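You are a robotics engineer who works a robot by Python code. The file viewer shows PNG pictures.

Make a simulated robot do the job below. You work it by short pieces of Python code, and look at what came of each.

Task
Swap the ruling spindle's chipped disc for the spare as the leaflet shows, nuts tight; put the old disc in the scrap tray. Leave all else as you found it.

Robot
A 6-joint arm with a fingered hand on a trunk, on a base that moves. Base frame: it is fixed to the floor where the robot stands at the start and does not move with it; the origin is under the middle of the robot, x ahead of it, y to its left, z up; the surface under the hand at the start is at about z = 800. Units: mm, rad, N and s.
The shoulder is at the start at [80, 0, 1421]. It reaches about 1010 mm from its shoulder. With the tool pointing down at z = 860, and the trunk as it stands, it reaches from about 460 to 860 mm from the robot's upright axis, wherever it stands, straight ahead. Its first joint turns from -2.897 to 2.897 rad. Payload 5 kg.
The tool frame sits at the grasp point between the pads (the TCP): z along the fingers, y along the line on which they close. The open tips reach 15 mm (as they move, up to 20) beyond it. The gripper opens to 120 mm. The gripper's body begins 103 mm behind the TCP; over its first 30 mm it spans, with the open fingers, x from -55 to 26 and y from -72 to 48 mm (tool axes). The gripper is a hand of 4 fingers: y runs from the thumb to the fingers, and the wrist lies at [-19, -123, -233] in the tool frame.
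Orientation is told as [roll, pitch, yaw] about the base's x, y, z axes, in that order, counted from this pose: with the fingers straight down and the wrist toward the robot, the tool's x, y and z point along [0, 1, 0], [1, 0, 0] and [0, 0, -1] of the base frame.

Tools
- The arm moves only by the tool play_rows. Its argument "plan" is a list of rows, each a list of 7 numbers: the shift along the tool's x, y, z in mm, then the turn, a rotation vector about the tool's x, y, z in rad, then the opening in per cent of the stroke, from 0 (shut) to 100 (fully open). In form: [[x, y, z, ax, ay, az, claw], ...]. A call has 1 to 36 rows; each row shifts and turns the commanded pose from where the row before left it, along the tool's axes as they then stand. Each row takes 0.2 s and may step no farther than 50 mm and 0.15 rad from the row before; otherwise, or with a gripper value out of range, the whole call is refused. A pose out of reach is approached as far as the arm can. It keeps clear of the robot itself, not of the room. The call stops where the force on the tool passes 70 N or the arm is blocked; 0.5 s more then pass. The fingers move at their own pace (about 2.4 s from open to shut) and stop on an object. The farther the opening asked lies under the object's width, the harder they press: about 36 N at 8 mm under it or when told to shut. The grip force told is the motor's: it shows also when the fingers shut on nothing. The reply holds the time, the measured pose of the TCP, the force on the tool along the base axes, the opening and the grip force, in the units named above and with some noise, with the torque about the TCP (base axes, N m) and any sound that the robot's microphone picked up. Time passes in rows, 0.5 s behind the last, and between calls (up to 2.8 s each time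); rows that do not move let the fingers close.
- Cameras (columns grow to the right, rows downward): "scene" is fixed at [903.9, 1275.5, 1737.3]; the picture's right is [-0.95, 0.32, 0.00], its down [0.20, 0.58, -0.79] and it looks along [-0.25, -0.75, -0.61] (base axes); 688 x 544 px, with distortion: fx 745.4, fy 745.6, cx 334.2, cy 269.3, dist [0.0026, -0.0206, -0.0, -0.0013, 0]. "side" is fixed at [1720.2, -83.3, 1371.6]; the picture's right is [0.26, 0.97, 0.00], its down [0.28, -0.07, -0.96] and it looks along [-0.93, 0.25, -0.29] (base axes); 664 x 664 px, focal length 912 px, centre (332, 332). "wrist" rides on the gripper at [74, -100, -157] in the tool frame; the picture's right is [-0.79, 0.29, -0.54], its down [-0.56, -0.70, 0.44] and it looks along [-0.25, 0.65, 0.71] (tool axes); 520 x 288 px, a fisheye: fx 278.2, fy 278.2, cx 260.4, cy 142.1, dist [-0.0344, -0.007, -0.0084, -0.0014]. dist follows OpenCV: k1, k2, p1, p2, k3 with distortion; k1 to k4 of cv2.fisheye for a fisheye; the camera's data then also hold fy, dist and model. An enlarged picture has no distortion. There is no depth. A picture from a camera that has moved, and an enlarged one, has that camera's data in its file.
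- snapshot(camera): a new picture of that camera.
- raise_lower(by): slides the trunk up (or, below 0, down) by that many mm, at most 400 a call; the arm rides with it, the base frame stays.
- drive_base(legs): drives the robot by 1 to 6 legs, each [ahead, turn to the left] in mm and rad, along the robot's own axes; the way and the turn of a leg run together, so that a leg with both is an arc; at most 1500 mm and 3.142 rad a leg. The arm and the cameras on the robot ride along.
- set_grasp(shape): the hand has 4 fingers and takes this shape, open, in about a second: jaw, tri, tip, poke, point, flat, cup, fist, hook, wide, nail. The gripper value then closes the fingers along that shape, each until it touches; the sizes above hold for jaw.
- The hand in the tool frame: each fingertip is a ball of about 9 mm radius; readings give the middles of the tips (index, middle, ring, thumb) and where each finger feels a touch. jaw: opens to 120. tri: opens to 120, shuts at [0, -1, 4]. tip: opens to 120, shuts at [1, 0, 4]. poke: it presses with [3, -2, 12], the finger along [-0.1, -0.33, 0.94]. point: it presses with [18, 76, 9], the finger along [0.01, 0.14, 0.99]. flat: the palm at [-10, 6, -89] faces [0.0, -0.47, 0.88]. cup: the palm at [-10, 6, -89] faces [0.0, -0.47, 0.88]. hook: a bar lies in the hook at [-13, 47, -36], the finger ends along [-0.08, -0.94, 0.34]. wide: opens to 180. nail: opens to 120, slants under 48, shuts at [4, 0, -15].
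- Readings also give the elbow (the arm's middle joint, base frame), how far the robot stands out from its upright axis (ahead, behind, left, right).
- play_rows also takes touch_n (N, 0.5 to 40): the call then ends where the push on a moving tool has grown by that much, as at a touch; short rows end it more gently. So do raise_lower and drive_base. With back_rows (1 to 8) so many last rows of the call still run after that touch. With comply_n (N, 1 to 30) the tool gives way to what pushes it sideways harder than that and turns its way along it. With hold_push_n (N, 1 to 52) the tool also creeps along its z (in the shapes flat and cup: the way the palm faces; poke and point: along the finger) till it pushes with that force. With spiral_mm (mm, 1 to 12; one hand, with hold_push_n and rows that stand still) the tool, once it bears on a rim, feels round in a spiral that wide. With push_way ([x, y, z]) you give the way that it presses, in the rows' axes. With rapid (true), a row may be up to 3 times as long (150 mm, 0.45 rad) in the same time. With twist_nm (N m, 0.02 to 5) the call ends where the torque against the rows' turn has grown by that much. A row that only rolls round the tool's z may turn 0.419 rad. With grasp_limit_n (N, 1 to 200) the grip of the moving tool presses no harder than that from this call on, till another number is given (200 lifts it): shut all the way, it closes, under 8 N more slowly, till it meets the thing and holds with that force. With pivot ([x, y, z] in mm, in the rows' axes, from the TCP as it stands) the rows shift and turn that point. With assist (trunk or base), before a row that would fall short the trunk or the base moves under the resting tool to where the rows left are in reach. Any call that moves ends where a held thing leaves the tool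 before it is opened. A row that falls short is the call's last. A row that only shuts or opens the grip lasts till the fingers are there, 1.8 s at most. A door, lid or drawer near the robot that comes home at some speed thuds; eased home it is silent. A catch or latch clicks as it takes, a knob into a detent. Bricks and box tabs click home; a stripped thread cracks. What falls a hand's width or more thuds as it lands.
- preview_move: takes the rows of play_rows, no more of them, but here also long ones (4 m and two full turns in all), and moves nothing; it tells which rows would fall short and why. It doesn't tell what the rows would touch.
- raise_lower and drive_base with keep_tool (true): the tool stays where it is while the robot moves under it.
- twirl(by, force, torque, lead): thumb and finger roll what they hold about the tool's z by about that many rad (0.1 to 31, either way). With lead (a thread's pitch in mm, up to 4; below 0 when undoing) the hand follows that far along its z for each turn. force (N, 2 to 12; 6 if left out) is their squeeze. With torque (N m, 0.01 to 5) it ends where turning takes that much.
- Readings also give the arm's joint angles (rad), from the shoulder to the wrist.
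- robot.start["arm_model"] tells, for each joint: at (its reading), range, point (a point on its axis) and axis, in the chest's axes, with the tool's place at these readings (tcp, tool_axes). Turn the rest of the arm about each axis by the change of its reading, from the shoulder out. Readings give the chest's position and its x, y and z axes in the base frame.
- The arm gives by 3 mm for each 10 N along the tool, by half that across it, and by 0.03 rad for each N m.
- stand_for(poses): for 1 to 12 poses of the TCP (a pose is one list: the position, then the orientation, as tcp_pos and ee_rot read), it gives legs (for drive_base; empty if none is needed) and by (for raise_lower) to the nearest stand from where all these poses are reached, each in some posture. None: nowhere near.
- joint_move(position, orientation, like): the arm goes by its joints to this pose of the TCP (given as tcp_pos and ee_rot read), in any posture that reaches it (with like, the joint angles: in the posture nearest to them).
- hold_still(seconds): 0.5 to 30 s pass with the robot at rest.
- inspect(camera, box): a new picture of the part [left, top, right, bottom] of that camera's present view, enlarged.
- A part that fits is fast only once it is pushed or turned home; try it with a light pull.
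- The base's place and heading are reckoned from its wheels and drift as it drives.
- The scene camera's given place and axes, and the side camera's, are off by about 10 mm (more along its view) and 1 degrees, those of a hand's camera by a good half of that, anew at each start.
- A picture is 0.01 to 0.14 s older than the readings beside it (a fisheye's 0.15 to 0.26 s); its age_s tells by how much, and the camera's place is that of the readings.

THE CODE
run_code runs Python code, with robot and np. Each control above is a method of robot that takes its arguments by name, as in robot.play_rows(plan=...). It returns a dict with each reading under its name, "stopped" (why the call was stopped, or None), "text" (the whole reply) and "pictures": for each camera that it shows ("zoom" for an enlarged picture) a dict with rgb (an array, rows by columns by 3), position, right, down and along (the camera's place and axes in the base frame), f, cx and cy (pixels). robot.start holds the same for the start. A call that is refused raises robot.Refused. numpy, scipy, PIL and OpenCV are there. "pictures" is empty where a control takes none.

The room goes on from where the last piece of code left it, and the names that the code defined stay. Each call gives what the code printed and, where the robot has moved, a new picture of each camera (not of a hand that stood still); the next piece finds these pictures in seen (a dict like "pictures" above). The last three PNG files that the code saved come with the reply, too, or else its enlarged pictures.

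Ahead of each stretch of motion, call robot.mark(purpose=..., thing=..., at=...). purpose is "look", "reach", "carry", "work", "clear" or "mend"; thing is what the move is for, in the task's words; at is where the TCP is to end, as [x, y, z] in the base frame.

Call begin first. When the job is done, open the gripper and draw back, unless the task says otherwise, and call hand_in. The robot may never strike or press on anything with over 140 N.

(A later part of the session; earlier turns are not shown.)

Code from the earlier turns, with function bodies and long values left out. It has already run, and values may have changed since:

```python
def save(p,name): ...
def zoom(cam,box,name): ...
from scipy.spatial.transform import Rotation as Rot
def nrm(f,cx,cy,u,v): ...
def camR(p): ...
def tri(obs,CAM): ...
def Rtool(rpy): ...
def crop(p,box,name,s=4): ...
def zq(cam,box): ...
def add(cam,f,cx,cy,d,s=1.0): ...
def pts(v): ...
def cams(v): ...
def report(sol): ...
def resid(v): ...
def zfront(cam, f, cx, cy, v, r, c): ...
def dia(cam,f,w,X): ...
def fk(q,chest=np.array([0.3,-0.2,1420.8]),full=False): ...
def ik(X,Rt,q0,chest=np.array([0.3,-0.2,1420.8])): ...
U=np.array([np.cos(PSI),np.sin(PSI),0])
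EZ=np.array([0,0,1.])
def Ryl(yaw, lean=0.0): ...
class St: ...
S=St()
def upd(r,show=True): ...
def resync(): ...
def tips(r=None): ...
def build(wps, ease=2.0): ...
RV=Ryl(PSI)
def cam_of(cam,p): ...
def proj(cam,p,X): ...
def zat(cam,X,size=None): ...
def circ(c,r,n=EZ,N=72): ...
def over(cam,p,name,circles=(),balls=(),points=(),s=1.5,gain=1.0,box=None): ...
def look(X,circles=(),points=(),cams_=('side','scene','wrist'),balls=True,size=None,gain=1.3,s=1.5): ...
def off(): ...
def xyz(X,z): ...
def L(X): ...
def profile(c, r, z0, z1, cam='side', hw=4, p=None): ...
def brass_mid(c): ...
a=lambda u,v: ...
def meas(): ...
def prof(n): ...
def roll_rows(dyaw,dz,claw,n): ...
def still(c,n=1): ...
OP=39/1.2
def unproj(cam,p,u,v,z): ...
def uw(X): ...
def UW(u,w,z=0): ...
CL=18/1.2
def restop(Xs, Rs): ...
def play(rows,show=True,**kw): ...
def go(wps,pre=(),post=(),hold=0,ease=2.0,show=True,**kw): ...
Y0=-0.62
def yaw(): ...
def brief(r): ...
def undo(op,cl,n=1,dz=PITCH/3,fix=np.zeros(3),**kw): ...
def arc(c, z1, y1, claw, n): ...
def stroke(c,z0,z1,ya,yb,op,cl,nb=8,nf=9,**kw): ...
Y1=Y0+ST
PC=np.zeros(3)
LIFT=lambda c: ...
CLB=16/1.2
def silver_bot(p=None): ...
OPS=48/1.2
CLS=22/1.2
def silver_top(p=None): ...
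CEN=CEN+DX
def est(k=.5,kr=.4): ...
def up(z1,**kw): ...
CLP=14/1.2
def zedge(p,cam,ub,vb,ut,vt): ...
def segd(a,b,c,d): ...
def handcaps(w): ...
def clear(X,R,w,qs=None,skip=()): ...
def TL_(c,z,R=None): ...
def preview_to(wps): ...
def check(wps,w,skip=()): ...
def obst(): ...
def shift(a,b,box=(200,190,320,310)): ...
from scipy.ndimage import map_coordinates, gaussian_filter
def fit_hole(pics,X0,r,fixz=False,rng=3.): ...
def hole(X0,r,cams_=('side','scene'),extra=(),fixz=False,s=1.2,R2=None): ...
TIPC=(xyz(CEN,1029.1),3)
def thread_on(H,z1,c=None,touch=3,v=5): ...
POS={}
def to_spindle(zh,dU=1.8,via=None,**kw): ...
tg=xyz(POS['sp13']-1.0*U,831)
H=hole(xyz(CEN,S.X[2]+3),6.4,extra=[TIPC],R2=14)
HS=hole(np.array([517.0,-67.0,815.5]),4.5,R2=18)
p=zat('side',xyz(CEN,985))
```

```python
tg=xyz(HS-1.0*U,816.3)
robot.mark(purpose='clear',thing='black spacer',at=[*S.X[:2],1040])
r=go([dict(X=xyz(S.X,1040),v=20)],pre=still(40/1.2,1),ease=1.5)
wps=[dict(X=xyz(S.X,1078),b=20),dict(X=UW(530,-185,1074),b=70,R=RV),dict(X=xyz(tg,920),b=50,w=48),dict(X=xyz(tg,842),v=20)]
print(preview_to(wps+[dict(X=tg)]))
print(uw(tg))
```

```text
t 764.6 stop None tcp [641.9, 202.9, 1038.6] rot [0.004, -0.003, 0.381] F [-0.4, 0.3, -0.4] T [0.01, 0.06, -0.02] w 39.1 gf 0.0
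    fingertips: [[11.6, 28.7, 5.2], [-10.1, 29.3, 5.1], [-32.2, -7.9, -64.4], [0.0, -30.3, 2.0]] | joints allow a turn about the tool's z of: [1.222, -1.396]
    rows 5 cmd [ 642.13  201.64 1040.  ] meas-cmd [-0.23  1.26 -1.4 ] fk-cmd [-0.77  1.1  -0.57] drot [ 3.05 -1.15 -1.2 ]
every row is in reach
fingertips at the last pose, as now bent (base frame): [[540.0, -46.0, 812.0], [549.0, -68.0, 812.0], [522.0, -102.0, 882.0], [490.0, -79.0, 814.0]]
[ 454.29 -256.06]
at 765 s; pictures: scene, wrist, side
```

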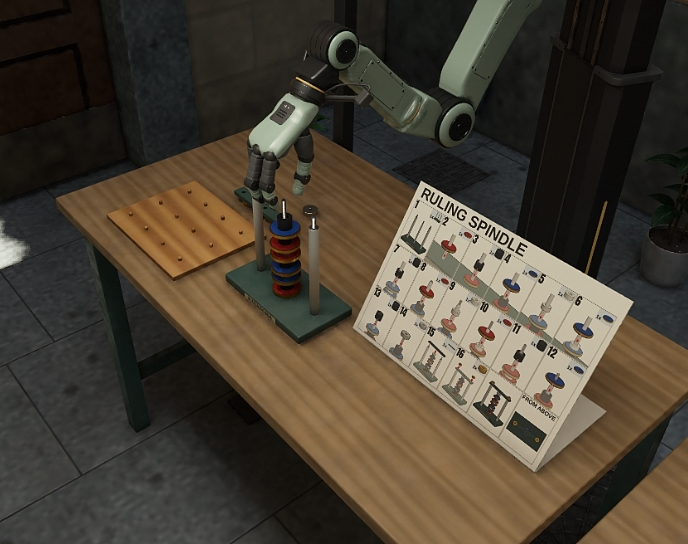

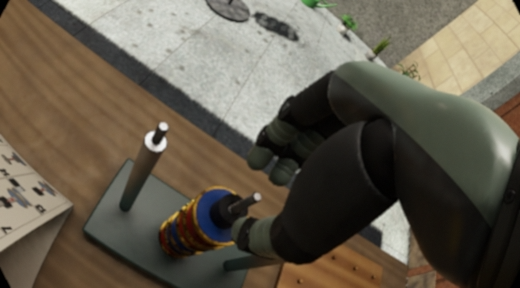

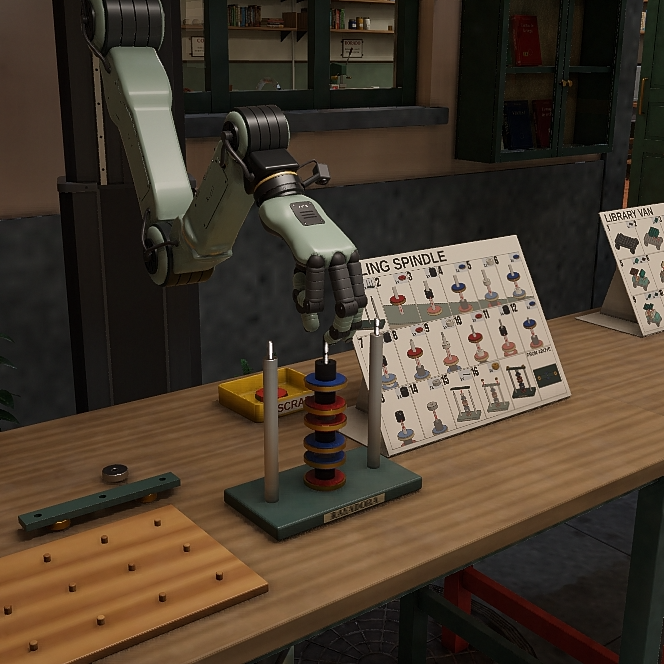

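```python
robot.mark(purpose='reach',thing='steel nut',at=list(tg))
r=go(wps); print(est())
r=go([dict(X=tg,v=8)],ease=1.5,touch_n=4)
o=look(HS,circles=[(HS,18)],cams_=('side','scene','wrist'),s=1.2)
```

```text
t 768.5 stop None tcp [517.3, -68.1, 842.4] rot [-0.004, 0.002, 0.383] F [-0.2, 1.2, 0.0] T [-0.02, -0.01, 0.01] w 46.2 gf 0.1
    fingertips: [[12.2, 33.3, 5.4], [-11.2, 34.0, 4.6], [-32.2, -7.9, -64.4], [-0.5, -32.8, 3.1]] | joints allow a turn about the tool's z of: [2.094, -1.222]
    rows 18 cmd [517.06 -67.73 842.  ] meas-cmd [ 0.24 -0.37  0.4 ] fk-cmd [-0.15 -0.13  0.6 ] drot [-4.46  0.36  0.  ]
[ 0.04 -0.25  0.5 ]
t 770.1 stop None tcp [517.6, -69.0, 817.2] rot [-0.004, 0.0, 0.381] F [-0.1, 0.1, 0.4] T [0.04, -0.01, -0.04] w 46.2 gf 0.1
    fingertips: [[12.2, 33.3, 5.4], [-11.2, 34.0, 4.6], [-32.2, -7.9, -64.4], [-0.5, -32.8, 3.1]] | joints allow a turn about the tool's z of: [2.269, -1.396]
    rows 5 cmd [517.06 -67.73 816.3 ] meas-cmd [ 0.54 -1.27  0.9 ] fk-cmd [-0.24 -0.16  0.03] drot [-1.93 -1.64 -2.  ]
side f,cx,cy 5506.1 1641.9 -501.0
scene f,cx,cy 4497.6 489.6 637.4
wrist f,cx,cy 1011.7 274.0 38.1
at 770 s; pictures: scene, wrist, side, z1.png, z2.png, z3.png
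```

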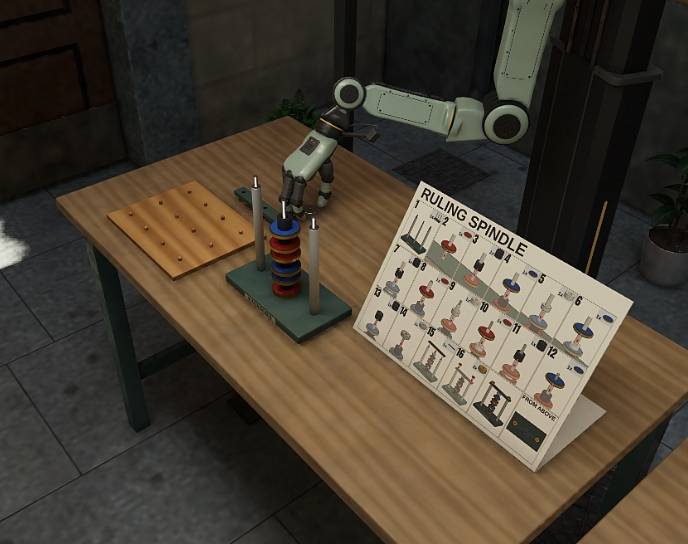

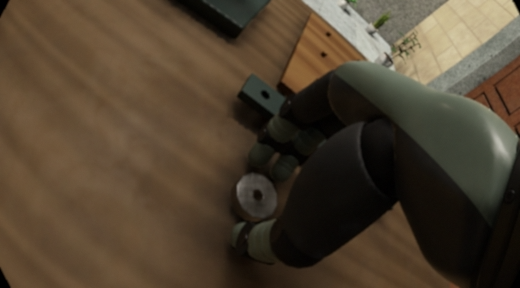

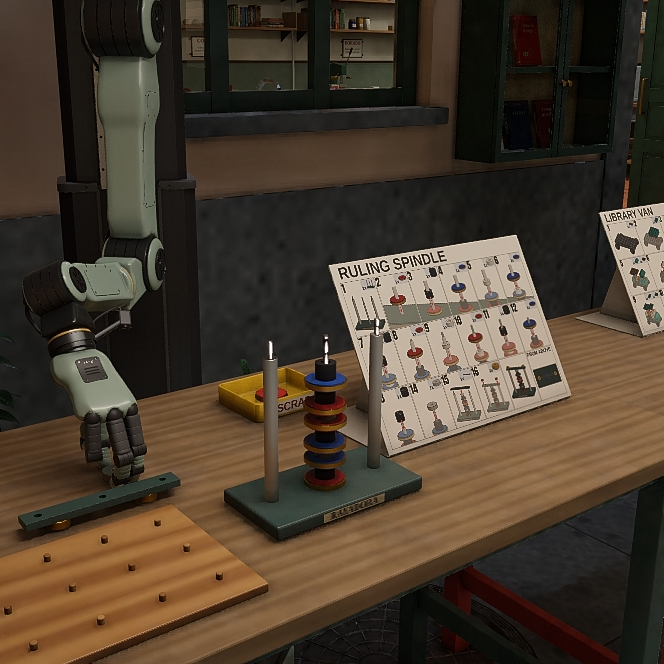

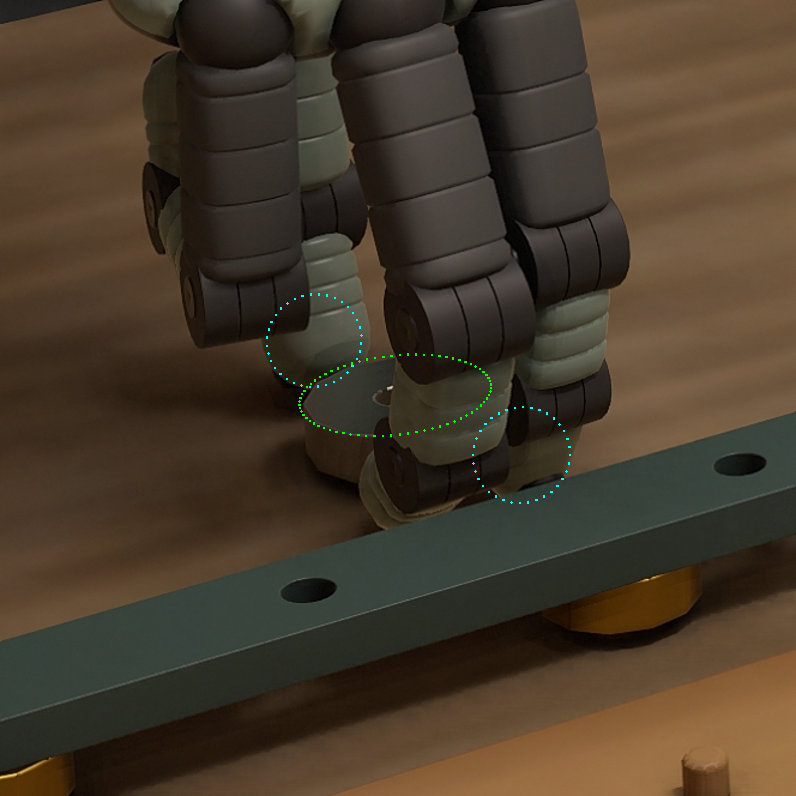

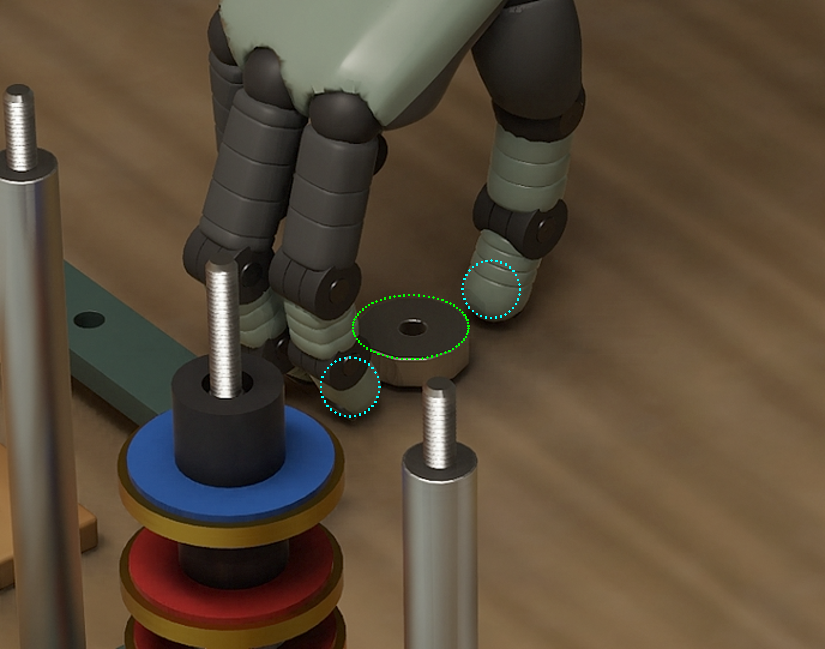

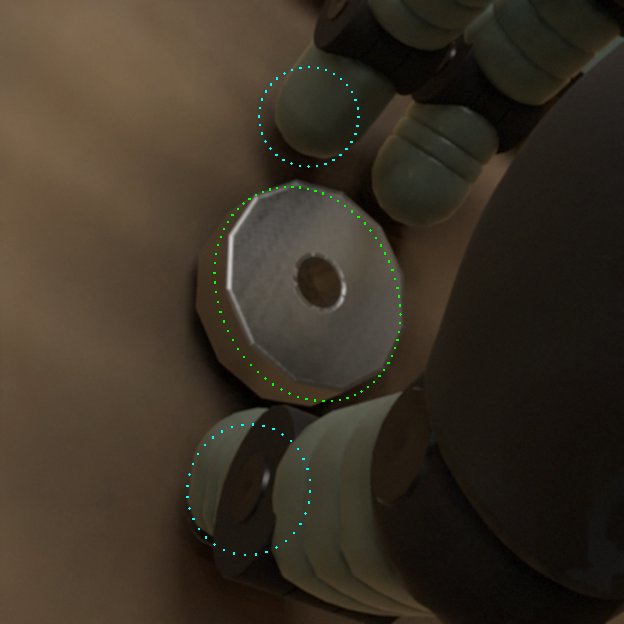

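```python
r=play(still(CLS,1),grasp_limit_n=8)
robot.mark(purpose='carry',thing='steel nut',at=[*CEN[:2],1014])
r=go([dict(X=xyz(S.X,S.X[2]+8),v=5)],ease=1.5)
o=look(HS+8*EZ,circles=[(HS+8*EZ,18)],cams_=('scene',),s=1.2)
```

```text
t 771.4 stop None tcp [517.6, -69.0, 817.3] rot [-0.004, 0.0, 0.381] F [-0.2, -0.3, -0.1] T [0.03, -0.01, -0.01] w 26.8 gf 8.1
    mean force: [0.32, -0.02, -0.03] | fingertips: [[12.6, 22.8, 5.0], [-11.0, 21.0, 5.2], [-33.4, -8.0, -71.1], [0.3, -24.8, 2.9]] | touch: [[8.4, 16.5, 5.8], [-7.3, 15.4, 4.6], -, [2.0, -16.5, 3.1]] | joints allow a turn about the tool's z of: [2.269, -1.396]
    rows 1 cmd [517.06 -67.73 816.3 ] meas-cmd [ 0.54 -1.27  1.  ] fk-cmd [-0.01 -0.27  0.1 ] drot [-1.93 -1.64 -2.  ]
t 772.6 stop None tcp [517.5, -68.7, 823.6] rot [-0.006, 0.0, 0.381] F [0.3, 0.3, -0.1] T [0.01, -0.01, 0.04] w 26.5 gf 8.7
    fingertips: [[12.6, 22.8, 5.0], [-11.0, 21.0, 5.2], [-33.0, -5.8, -77.6], [0.3, -24.8, 2.9]] | touch: [[9.2, 16.5, 5.4], [-6.7, 13.7, 5.5], -, [1.3, -17.9, 3.0]] | joints allow a turn about the tool's z of: [2.269, -1.396]
    rows 4 cmd [517.06 -67.73 824.3 ] meas-cmd [ 0.44 -0.97 -0.7 ] fk-cmd [ 0.3  -0.19  0.81] drot [-3.78 -2.38 -2.  ]
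scene f,cx,cy 4497.6 489.6 655.4
at 773 s; pictures: scene, wrist, side, z1.png
```

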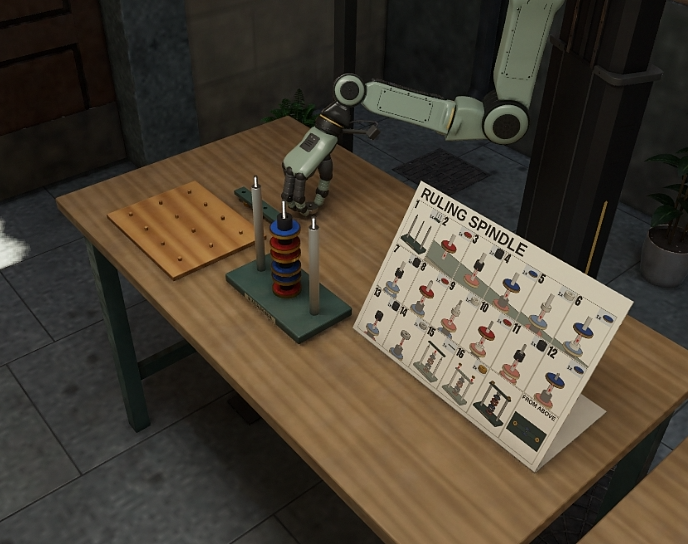

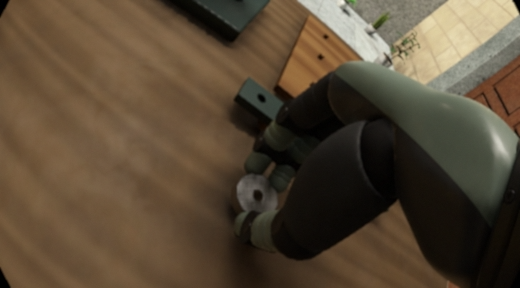

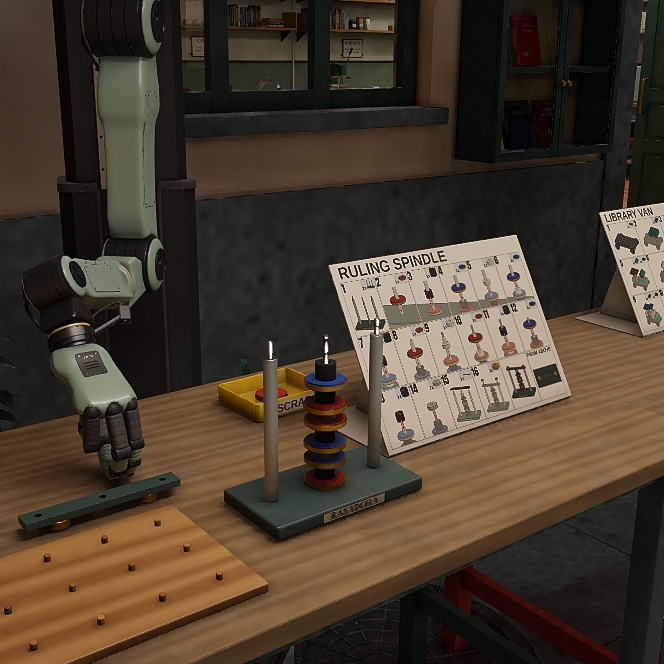

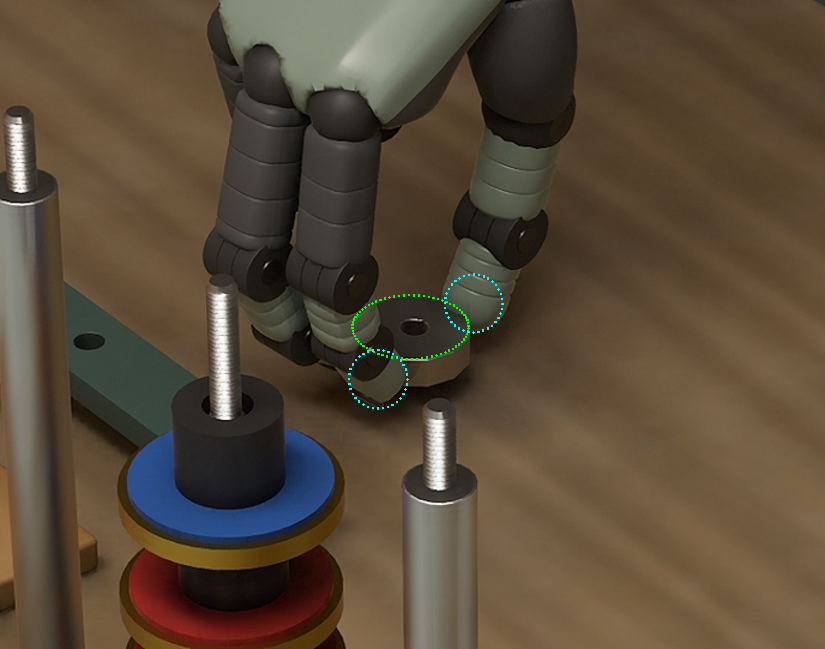

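```python
tg=CEN-0.3*U
wps=[dict(X=xyz(S.X,S.X[2]+6),b=0,v=9),dict(X=xyz(S.X,920),b=50),dict(X=UW(530,-185,1076),b=70),dict(X=xyz(tg,1074),b=20),dict(X=xyz(tg,1049),v=12,R=RV)]
r=go(wps); print(est())
H=hole(xyz(CEN,S.X[2]-1.4),4.5,extra=[TIPC],R2=18)
```

```text
t 777.0 stop None tcp [645.2, 202.5, 1049.6] rot [0.0, -0.001, 0.383] F [0.4, 0.7, -0.1] T [0.03, 0.01, 0.0] w 26.5 gf 7.5
    fingertips: [[12.6, 22.8, 5.0], [-11.0, 21.0, 5.2], [-33.0, -5.8, -77.6], [0.3, -24.8, 2.9]] | touch: [[7.5, 16.9, 5.7], [-6.7, 14.5, 4.9], -, [1.1, -17.1, 2.7]] | joints allow a turn about the tool's z of: [1.222, -1.222]
    rows 20 cmd [ 643.93  202.36 1049.  ] meas-cmd [1.27 0.14 0.6 ] fk-cmd [-0.47  0.91 -0.15] drot [ 0.37 -0.93  0.  ]
[0.4  0.53 0.23]
hole [ 644.71  203.11 1046.5 ] from guess [ 0.51  0.64 -1.21]
at 777 s; pictures: scene, wrist, side, z1.png, z2.png
```

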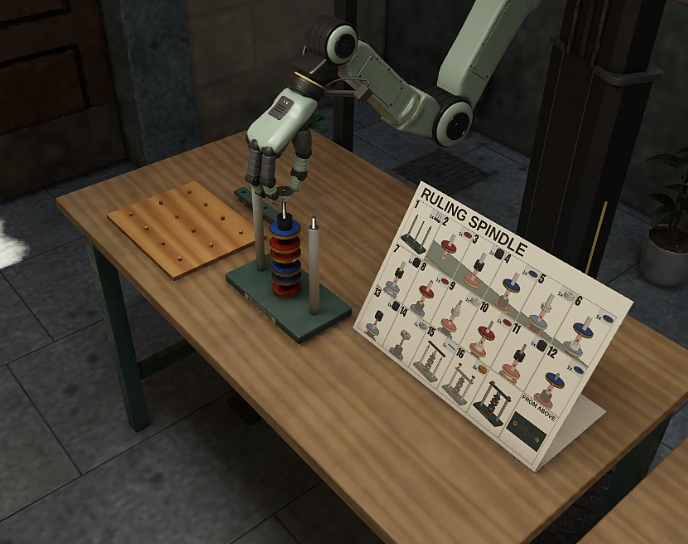

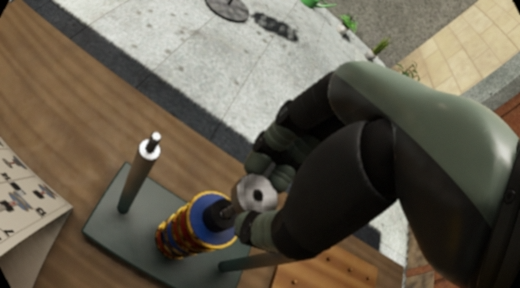

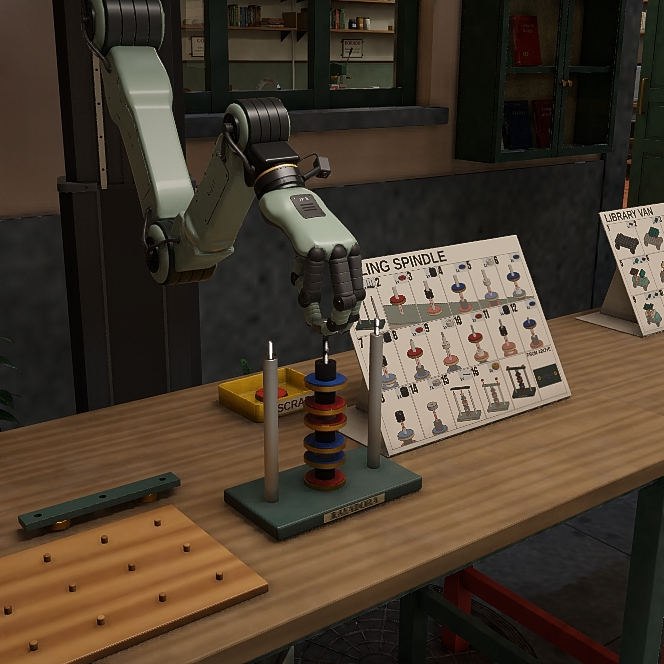

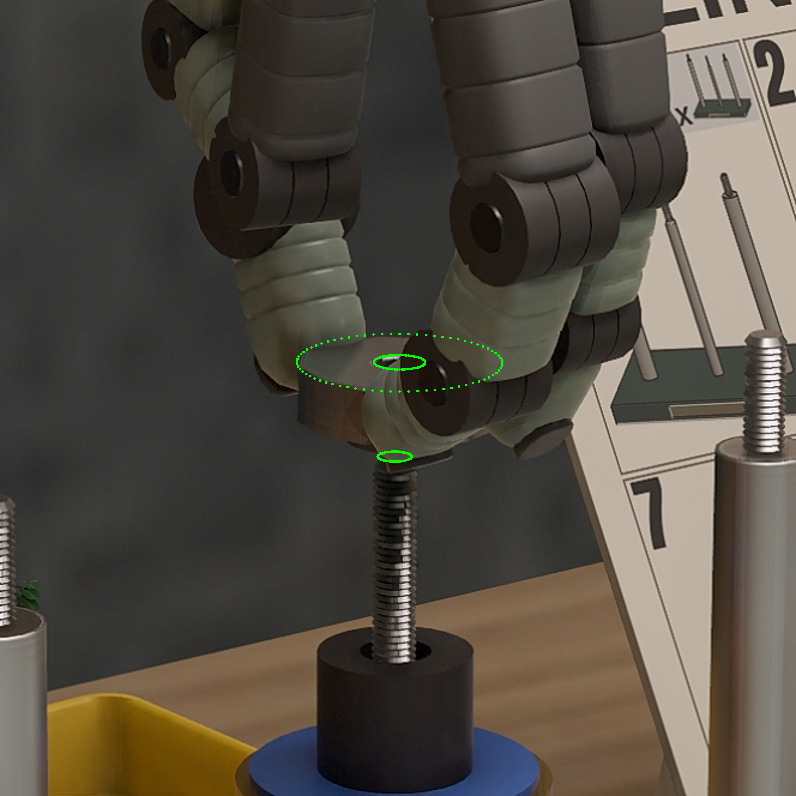

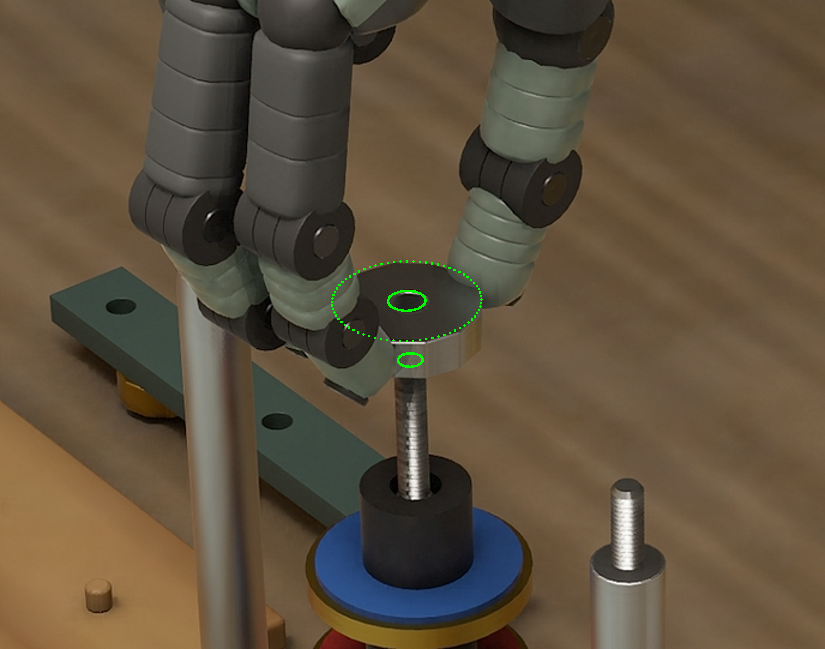

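```python
r=thread_on(H,1013.8,touch=3,v=3.5)
print(r['text'])
print(silver_top())
o=look(xyz(CEN,1008),circles=[(xyz(CEN,1012.2),18)],cams_=('side','scene'),s=1.2)
```

```text
t 779.6 stop None tcp [644.8, 201.0, 1015.5] rot [0.0, -0.002, 0.383] F [1.0, 0.1, 1.2] T [-0.02, 0.03, 0.0] w 27.2 gf 7.7
    fingertips: [[12.6, 22.8, 5.0], [-12.9, 20.5, 4.5], [-32.9, -4.8, -77.6], [0.4, -23.7, 3.1]] | touch: [[7.6, 16.9, 4.8], [-8.2, 15.2, 4.9], -, [1.5, -16.8, 2.4]] | joints allow a turn about the tool's z of: [1.396, -1.396]
    rows 12 cmd [ 643.62  201.98 1013.8 ] meas-cmd [ 1.18 -0.98  1.7 ] fk-cmd [0.22 0.11 1.29] drot [ 0.6  -1.48  0.  ]
t: 779.6
tcp_pos: [644.8, 201.0, 1015.5]
ee_rot: [0.0, -0.002, 0.383]
contact_force: [1.0, 0.1, 1.2]
torque: [-0.02, 0.03, 0.0]
gripper_width: 27.2
gripper_force: 7.7
shape: tri
fingertips: [[12.6, 22.8, 5.0], [-12.9, 20.5, 4.5], [-32.9, -4.8, -77.6], [0.4, -23.7, 3.1]]
touch: [[7.6, 16.9, 4.8], [-8.2, 15.2, 4.9], -, [1.5, -16.8, 2.4]]
joint angles: [-0.291, 0.393, 0.0, 1.874, 0.056, -1.621, -0.068]
elbow: [266.7, 52.4, 1059.9]
joints allow a turn about the tool's z of: [1.396, -1.396]
trunk travel left (down, up): [-700.0, 140.0]
robot x, y, heading: [-1.2, -1.6, 0.001]
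stands out: [715.0, 296.0, 338.0, 338.0]
chest position: [-0.5, 0.7, 1420.6]
chest axes: [[1.0, 0.0, -0.0001], [0.0, 1.0, 0.0], [0.0001, 0.0, 1.0]]
1017.5000000000058
side f,cx,cy 5506.1 374.3 217.3
scene f,cx,cy 4500.9 646.8 631.4
at 780 s; pictures: scene, wrist, side, z1.png, z2.png
```

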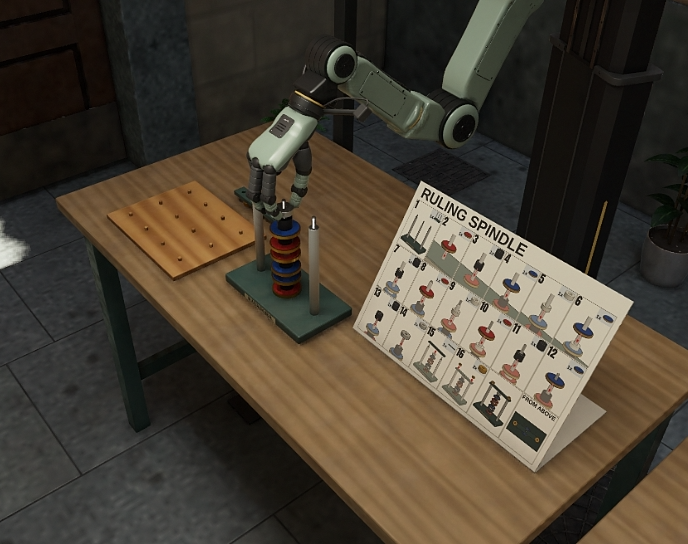

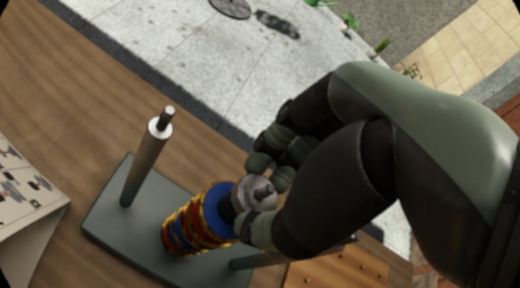

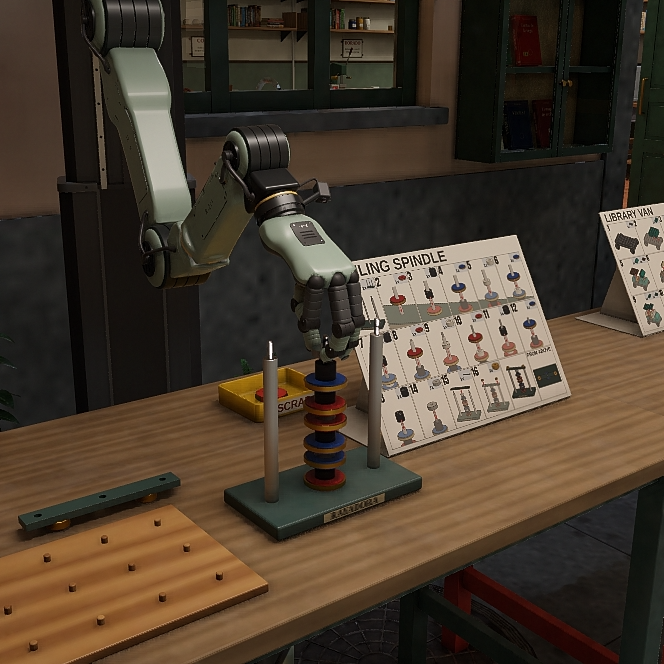

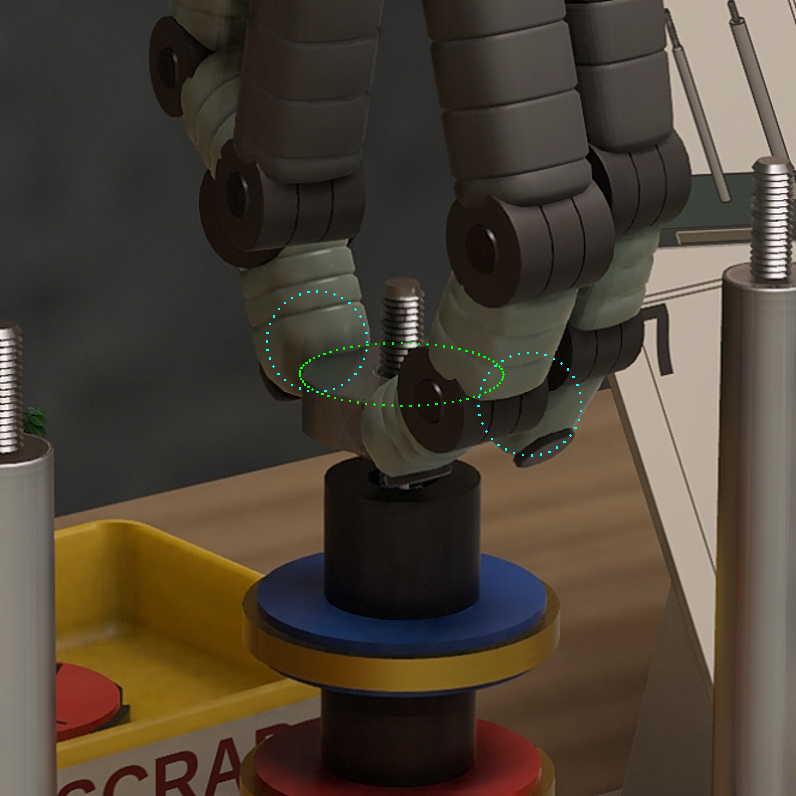

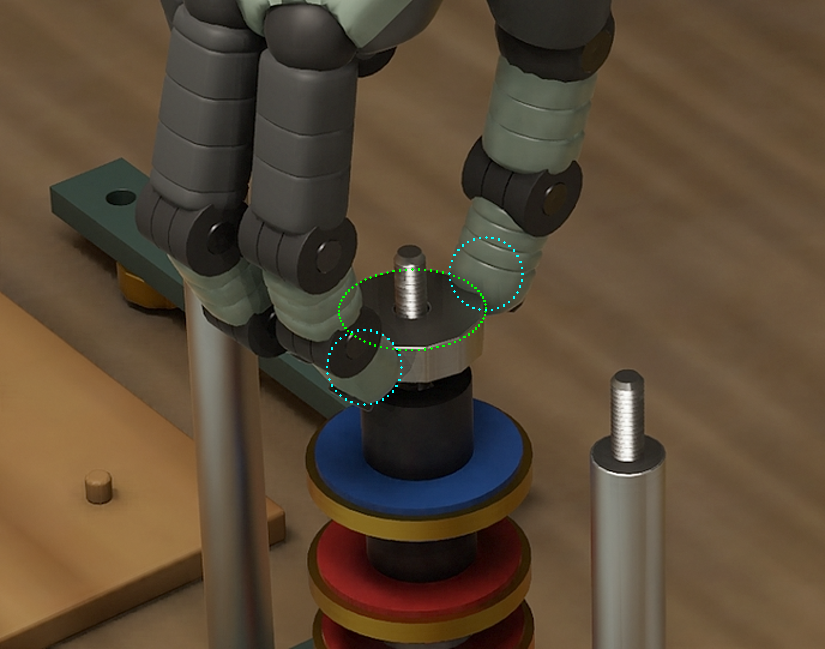

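```python
robot.mark(purpose='work',thing='steel nut',at=[*CEN[:2],1008.5])
c=xyz(CEN,0)+np.array([-.6,-.2,0])
f,_,_=arc(c,1013.2,Y0,CLS,6); r=play(f,show=False); print(brief(r), silver_top())
z=1013.4
for k in range(2):
    r=stroke(c,z,z-.42-.3,Y1,Y0,OPS,CLS,grasp_limit_n=8); z-=.417
    print(k,brief(r),'top',silver_top())
o=look(xyz(CEN,1008),circles=[(xyz(CEN,1011.2),18)],cams_=('side',),s=1.2)
```

```text
t 781.2 stop None F [0.7, 0.7, 3.3] T [0.01, 0.02, 0.02] gf 8.1 z 1013.2 d [-0.11 -0.47  0.5 ] [-0.98  0.32  1.34] touch: [[8.8, 17.3, 4.6], [-8.2, 15.0, 5.1], -, [-1.3, -16.7, 3.6]] 1010.1000000000041
0 t 787.7 stop None F [2.1, 2.1, -0.6] T [0.0, 0.02, 0.05] gf 7.6 z 1012.7 d [0.69 0.63 1.42] [-1.   -0.11  0.31] touch: [[7.9, 15.3, 4.8], [-6.9, 17.1, 5.1], -, [-0.1, -17.1, 3.0]] top 1009.0000000000039
1 t 793.9 stop None F [1.4, 3.1, 0.0] T [0.04, 0.0, 0.0] gf 8.4 z 1012.3 d [ 1.39  0.73 -0.76] [-0.6   0.11 -0.3 ] touch: [[7.6, 14.6, 4.4], [-9.2, 15.2, 4.7], -, [-1.1, -17.9, 3.1]] top 1008.0000000000036
side f,cx,cy 5506.1 374.3 217.3
at 794 s; pictures: scene, wrist, side, z1.png
```

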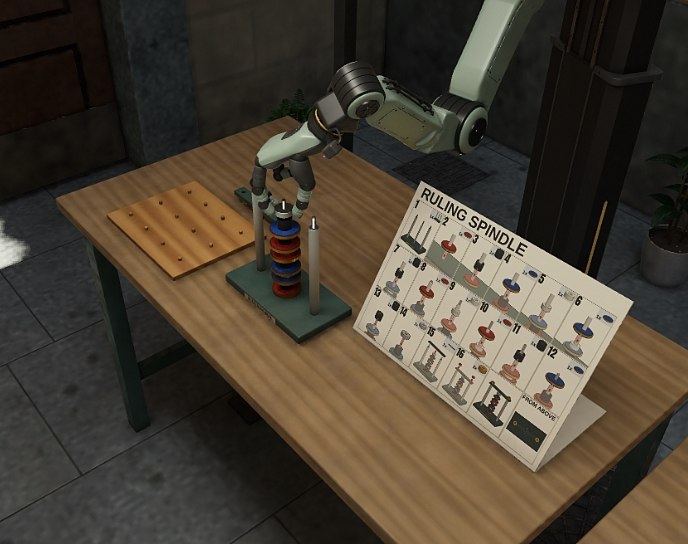

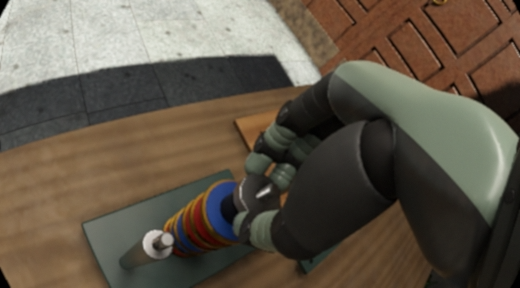

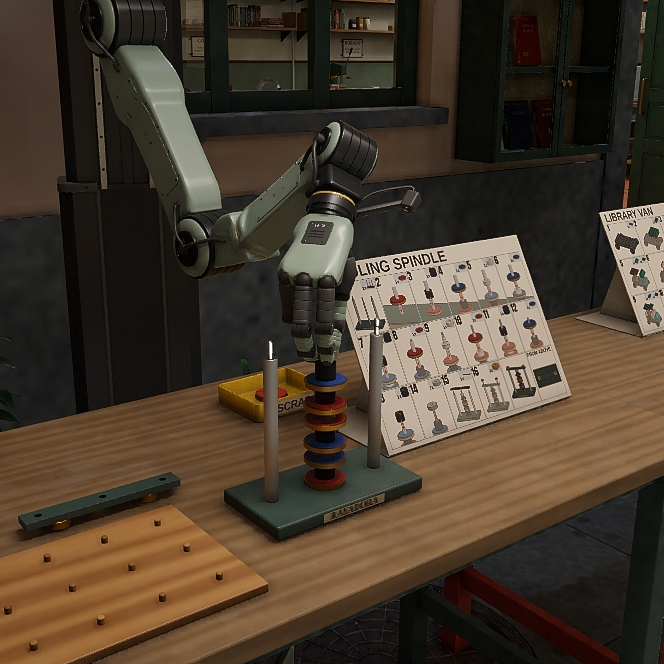

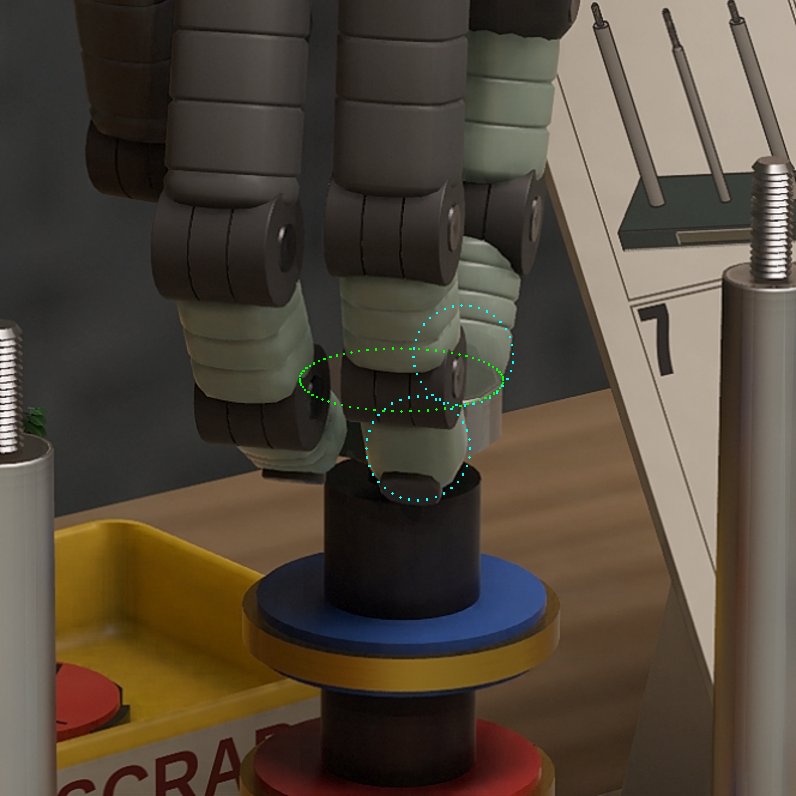

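```python
def ztop(c,rs,z0,cam='scene',rng=3,show=None):
    p=zat(cam,xyz(c,1005 if z0<1020 else 1035)); im=gaussian_filter(p['rgb'].astype(float),(.8,.8,0))
    t=np.linspace(0,2*np.pi,120,endpoint=False)[:,None]; ring=np.c_[np.cos(t),np.sin(t),0*t]
    zs=np.arange(z0-rng,z0+rng,.05); sc=[]
    for z in zs:
        X=xyz(c,z); s=0
        for r in rs:
            uv=proj(cam,p,X+r*ring); uc=proj(cam,p,X)[0]; tg_=np.roll(uv,-1,0)-np.roll(uv,1,0); n=np.c_[tg_[:,1],-tg_[:,0]]; n/=np.linalg.norm(n,axis=1)[:,None]
            f=lambda q:np.stack([map_coordinates(im[...,k],[q[:,1]-.5,q[:,0]-.5],order=1) for k in range(3)],1)
            s+=np.sqrt(np.linalg.norm(f(uv+1.3*n)-f(uv-1.3*n),axis=1)).mean()
        sc.append(s)
    z=zs[np.argmax(gaussian_filter(np.array(sc),4))]
    if show: over(cam,p,show,[(xyz(c,z),r) for r in rs],gain=1.5,s=1.5)
    return round(z,2)
print(ztop(CEN,[4.6,17.2],1011,show='z1.png'))
```

```text
1011.85
at 794 s; pictures: z1.png
```

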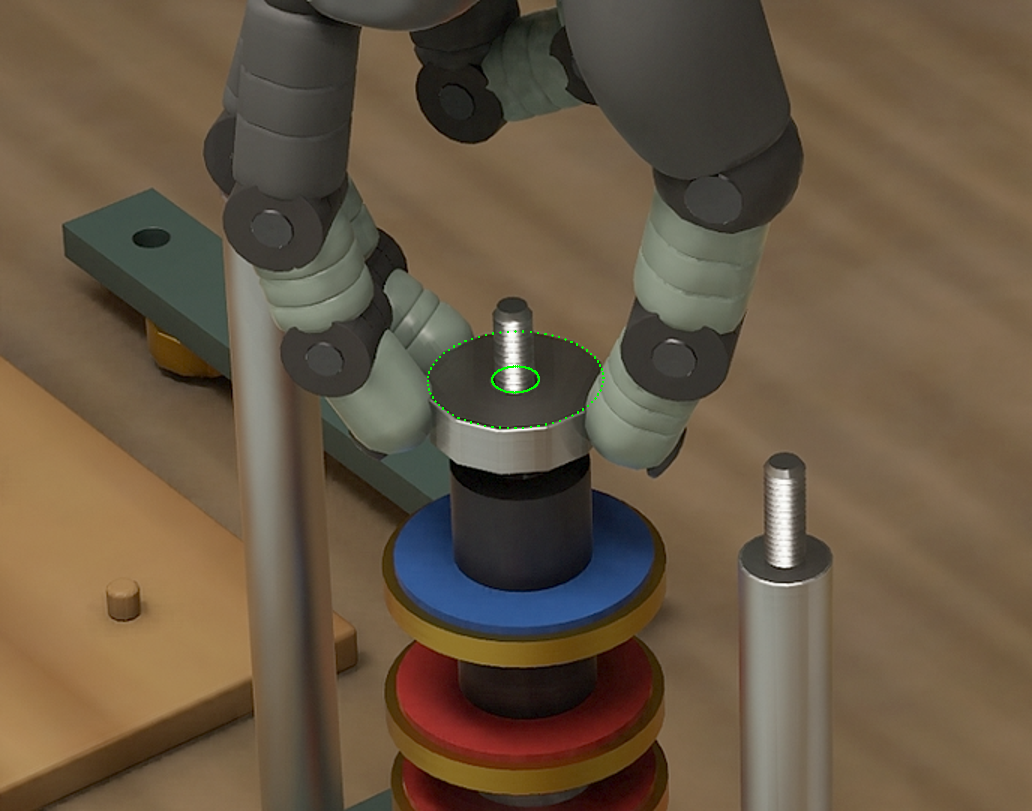

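```python
Rm30=Rot.from_euler('z',-30,degrees=True).as_matrix()
def adapt(c,r,k=.12):
    F=np.array(r['contact_force']); F[2]=0
    return c+k*Rm30@F
c=adapt(c,r)
for k in range(2):
    r=stroke(c,z,z-.42-.4,Y1,Y0,OPS,CLS,grasp_limit_n=8); z-=.417; c=adapt(c,r)
    print(k,brief(r),'top',ztop(CEN,[4.6,17.2],1011,show='z1.png'),c)
```

```text
0 t 800.1 stop None F [0.5, 1.4, -0.7] T [0.02, -0.01, 0.05] gf 7.8 z 1011.7 d [-0.94  0.89 -0.65] [-1.6  -1.09 -1.37] touch: [[10.0, 16.5, 4.9], [-8.1, 14.6, 3.9], -, [1.4, -16.8, 2.3]] top 1011.4 [644.07 202.62   0.  ]
1 t 806.5 stop None F [-0.8, 0.6, 0.6] T [-0.05, -0.03, 0.02] gf 8.4 z 1011.3 d [-0.57  0.98 -0.23] [-1.1  -0.66 -0.38] touch: [[7.3, 15.5, 5.0], [-6.8, 16.5, 5.0], -, [0.1, -17.2, 2.7]] top 1011.05 [644.03 202.73   0.  ]
at 807 s; pictures: scene, wrist, side, z1.png
```

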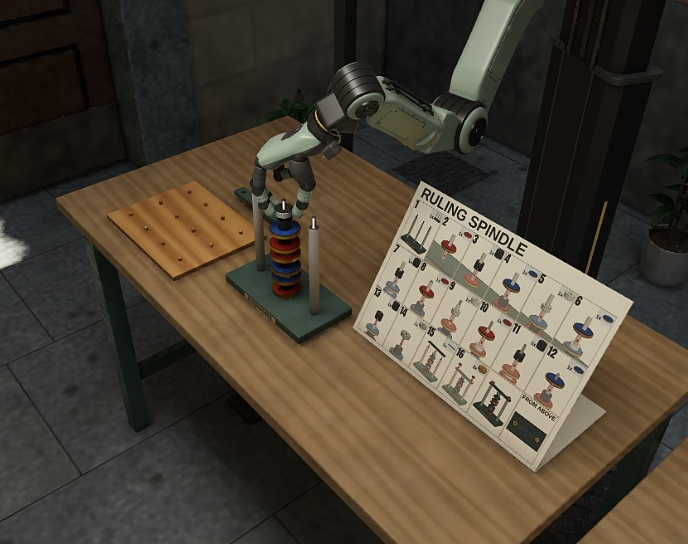

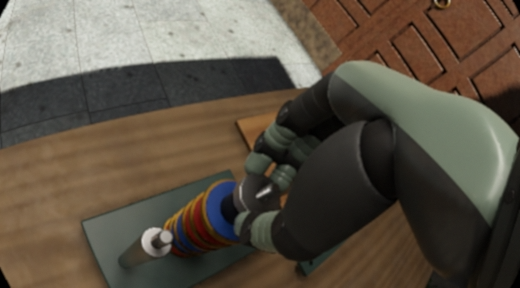

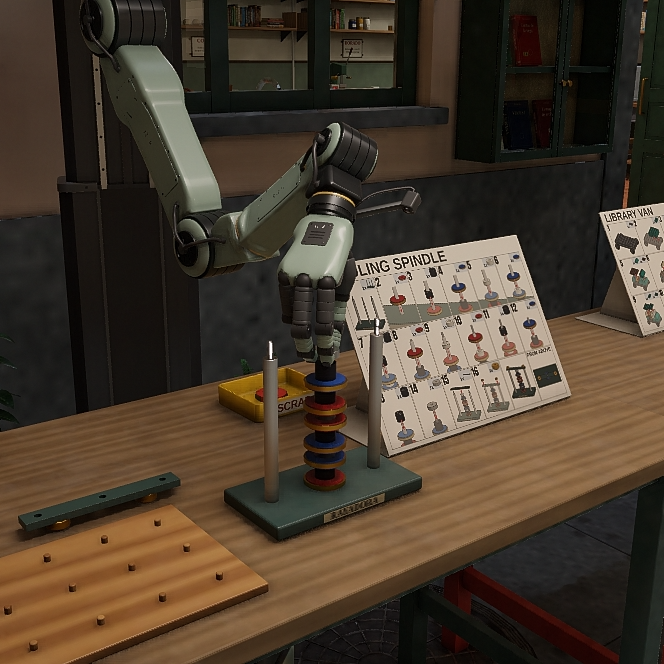

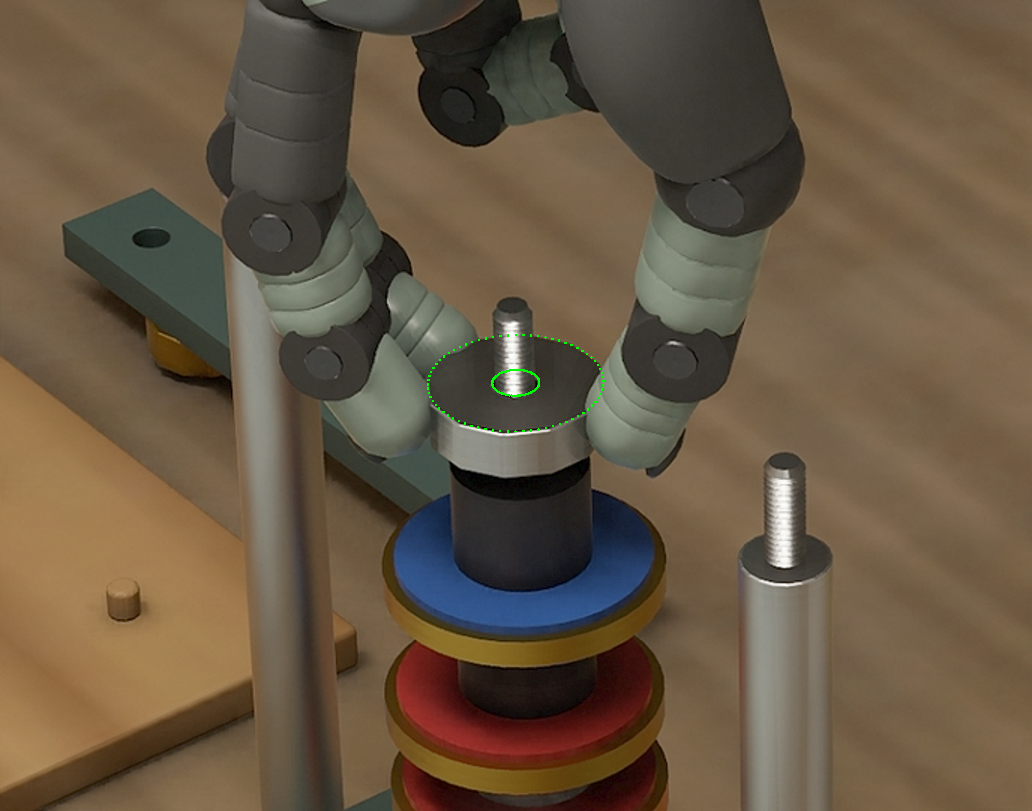

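```python
for k in range(6):
    r=stroke(c,z,z-.42-.2,Y1,Y0,OPS,CLS,grasp_limit_n=8); z-=.417; c=adapt(c,r,.08)
    zt=ztop(CEN,[4.6,17.2],z-.8,rng=2,show='z1.png')
    print(k,brief(r),'top',zt,c)
    if r['stopped'] or abs(r['torque'][2])>.12: break
```

```text
0 t 812.8 stop None F [0.6, 1.7, 0.4] T [0.0, 0.01, 0.02] gf 8.1 z 1011.1 d [-0.73  0.87  0.29] [-1.38 -0.71 -0.2 ] touch: [[7.6, 15.9, 4.4], [-7.3, 16.0, 5.0], -, [-0.7, -16.6, 3.4]] top 1010.61 [644.13 202.83   0.  ]
1 t 819.0 stop None F [0.5, 2.8, 0.5] T [-0.02, 0.02, 0.06] gf 7.6 z 1010.7 d [-0.03 -1.23 -0.29] [-1.43 -0.98 -0.78] touch: [[8.9, 15.0, 4.6], [-9.1, 14.8, 5.0], -, [0.8, -18.3, 3.4]] top 1010.15 [644.28 203.     0.  ]
2 t 825.3 stop None F [1.0, 1.7, 0.5] T [-0.01, -0.06, 0.02] gf 5.9 z 1010.3 d [-0.08 -1.5  -0.28] [-1.29 -1.22 -0.32] touch: [[7.8, 15.9, 5.1], [-7.7, 14.4, 4.1], -, [0.9, -17.6, 2.8]] top 1009.83 [644.42 203.08   0.  ]
3 t 831.9 stop None F [-0.1, 1.8, 0.4] T [0.03, 0.02, 0.03] gf 8.0 z 1009.9 d [-1.12 -0.58 -1.46] [-2.21 -0.75 -1.21] touch: [[7.6, 16.1, 4.9], [-6.8, 17.4, 4.1], -, [0.3, -16.6, 4.0]] top 1009.36 [644.48 203.21   0.  ]
4 t 838.1 stop None F [-2.8, 1.6, 0.6] T [0.01, 0.01, 0.05] gf 8.1 z 1009.4 d [-1.18 -0.61 -1.44] [-1.5   0.44 -0.38] touch: [[7.9, 16.0, 4.2], [-7.1, 17.5, 3.6], -, [-0.7, -16.8, 3.2]] top 1008.95 [644.35 203.43   0.  ]
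5 t 844.4 stop None F [-1.7, 1.5, 0.3] T [-0.02, 0.03, 0.04] gf 8.1 z 1009.0 d [-1.65 -1.43  0.27] [-1.53 -1.19 -0.38] touch: [[9.5, 15.7, 4.0], [-8.3, 15.5, 4.6], -, [0.7, -17.2, 3.0]] top 1008.63 [644.3 203.6   0. ]
at 844 s; pictures: scene, wrist, side, z1.png
```

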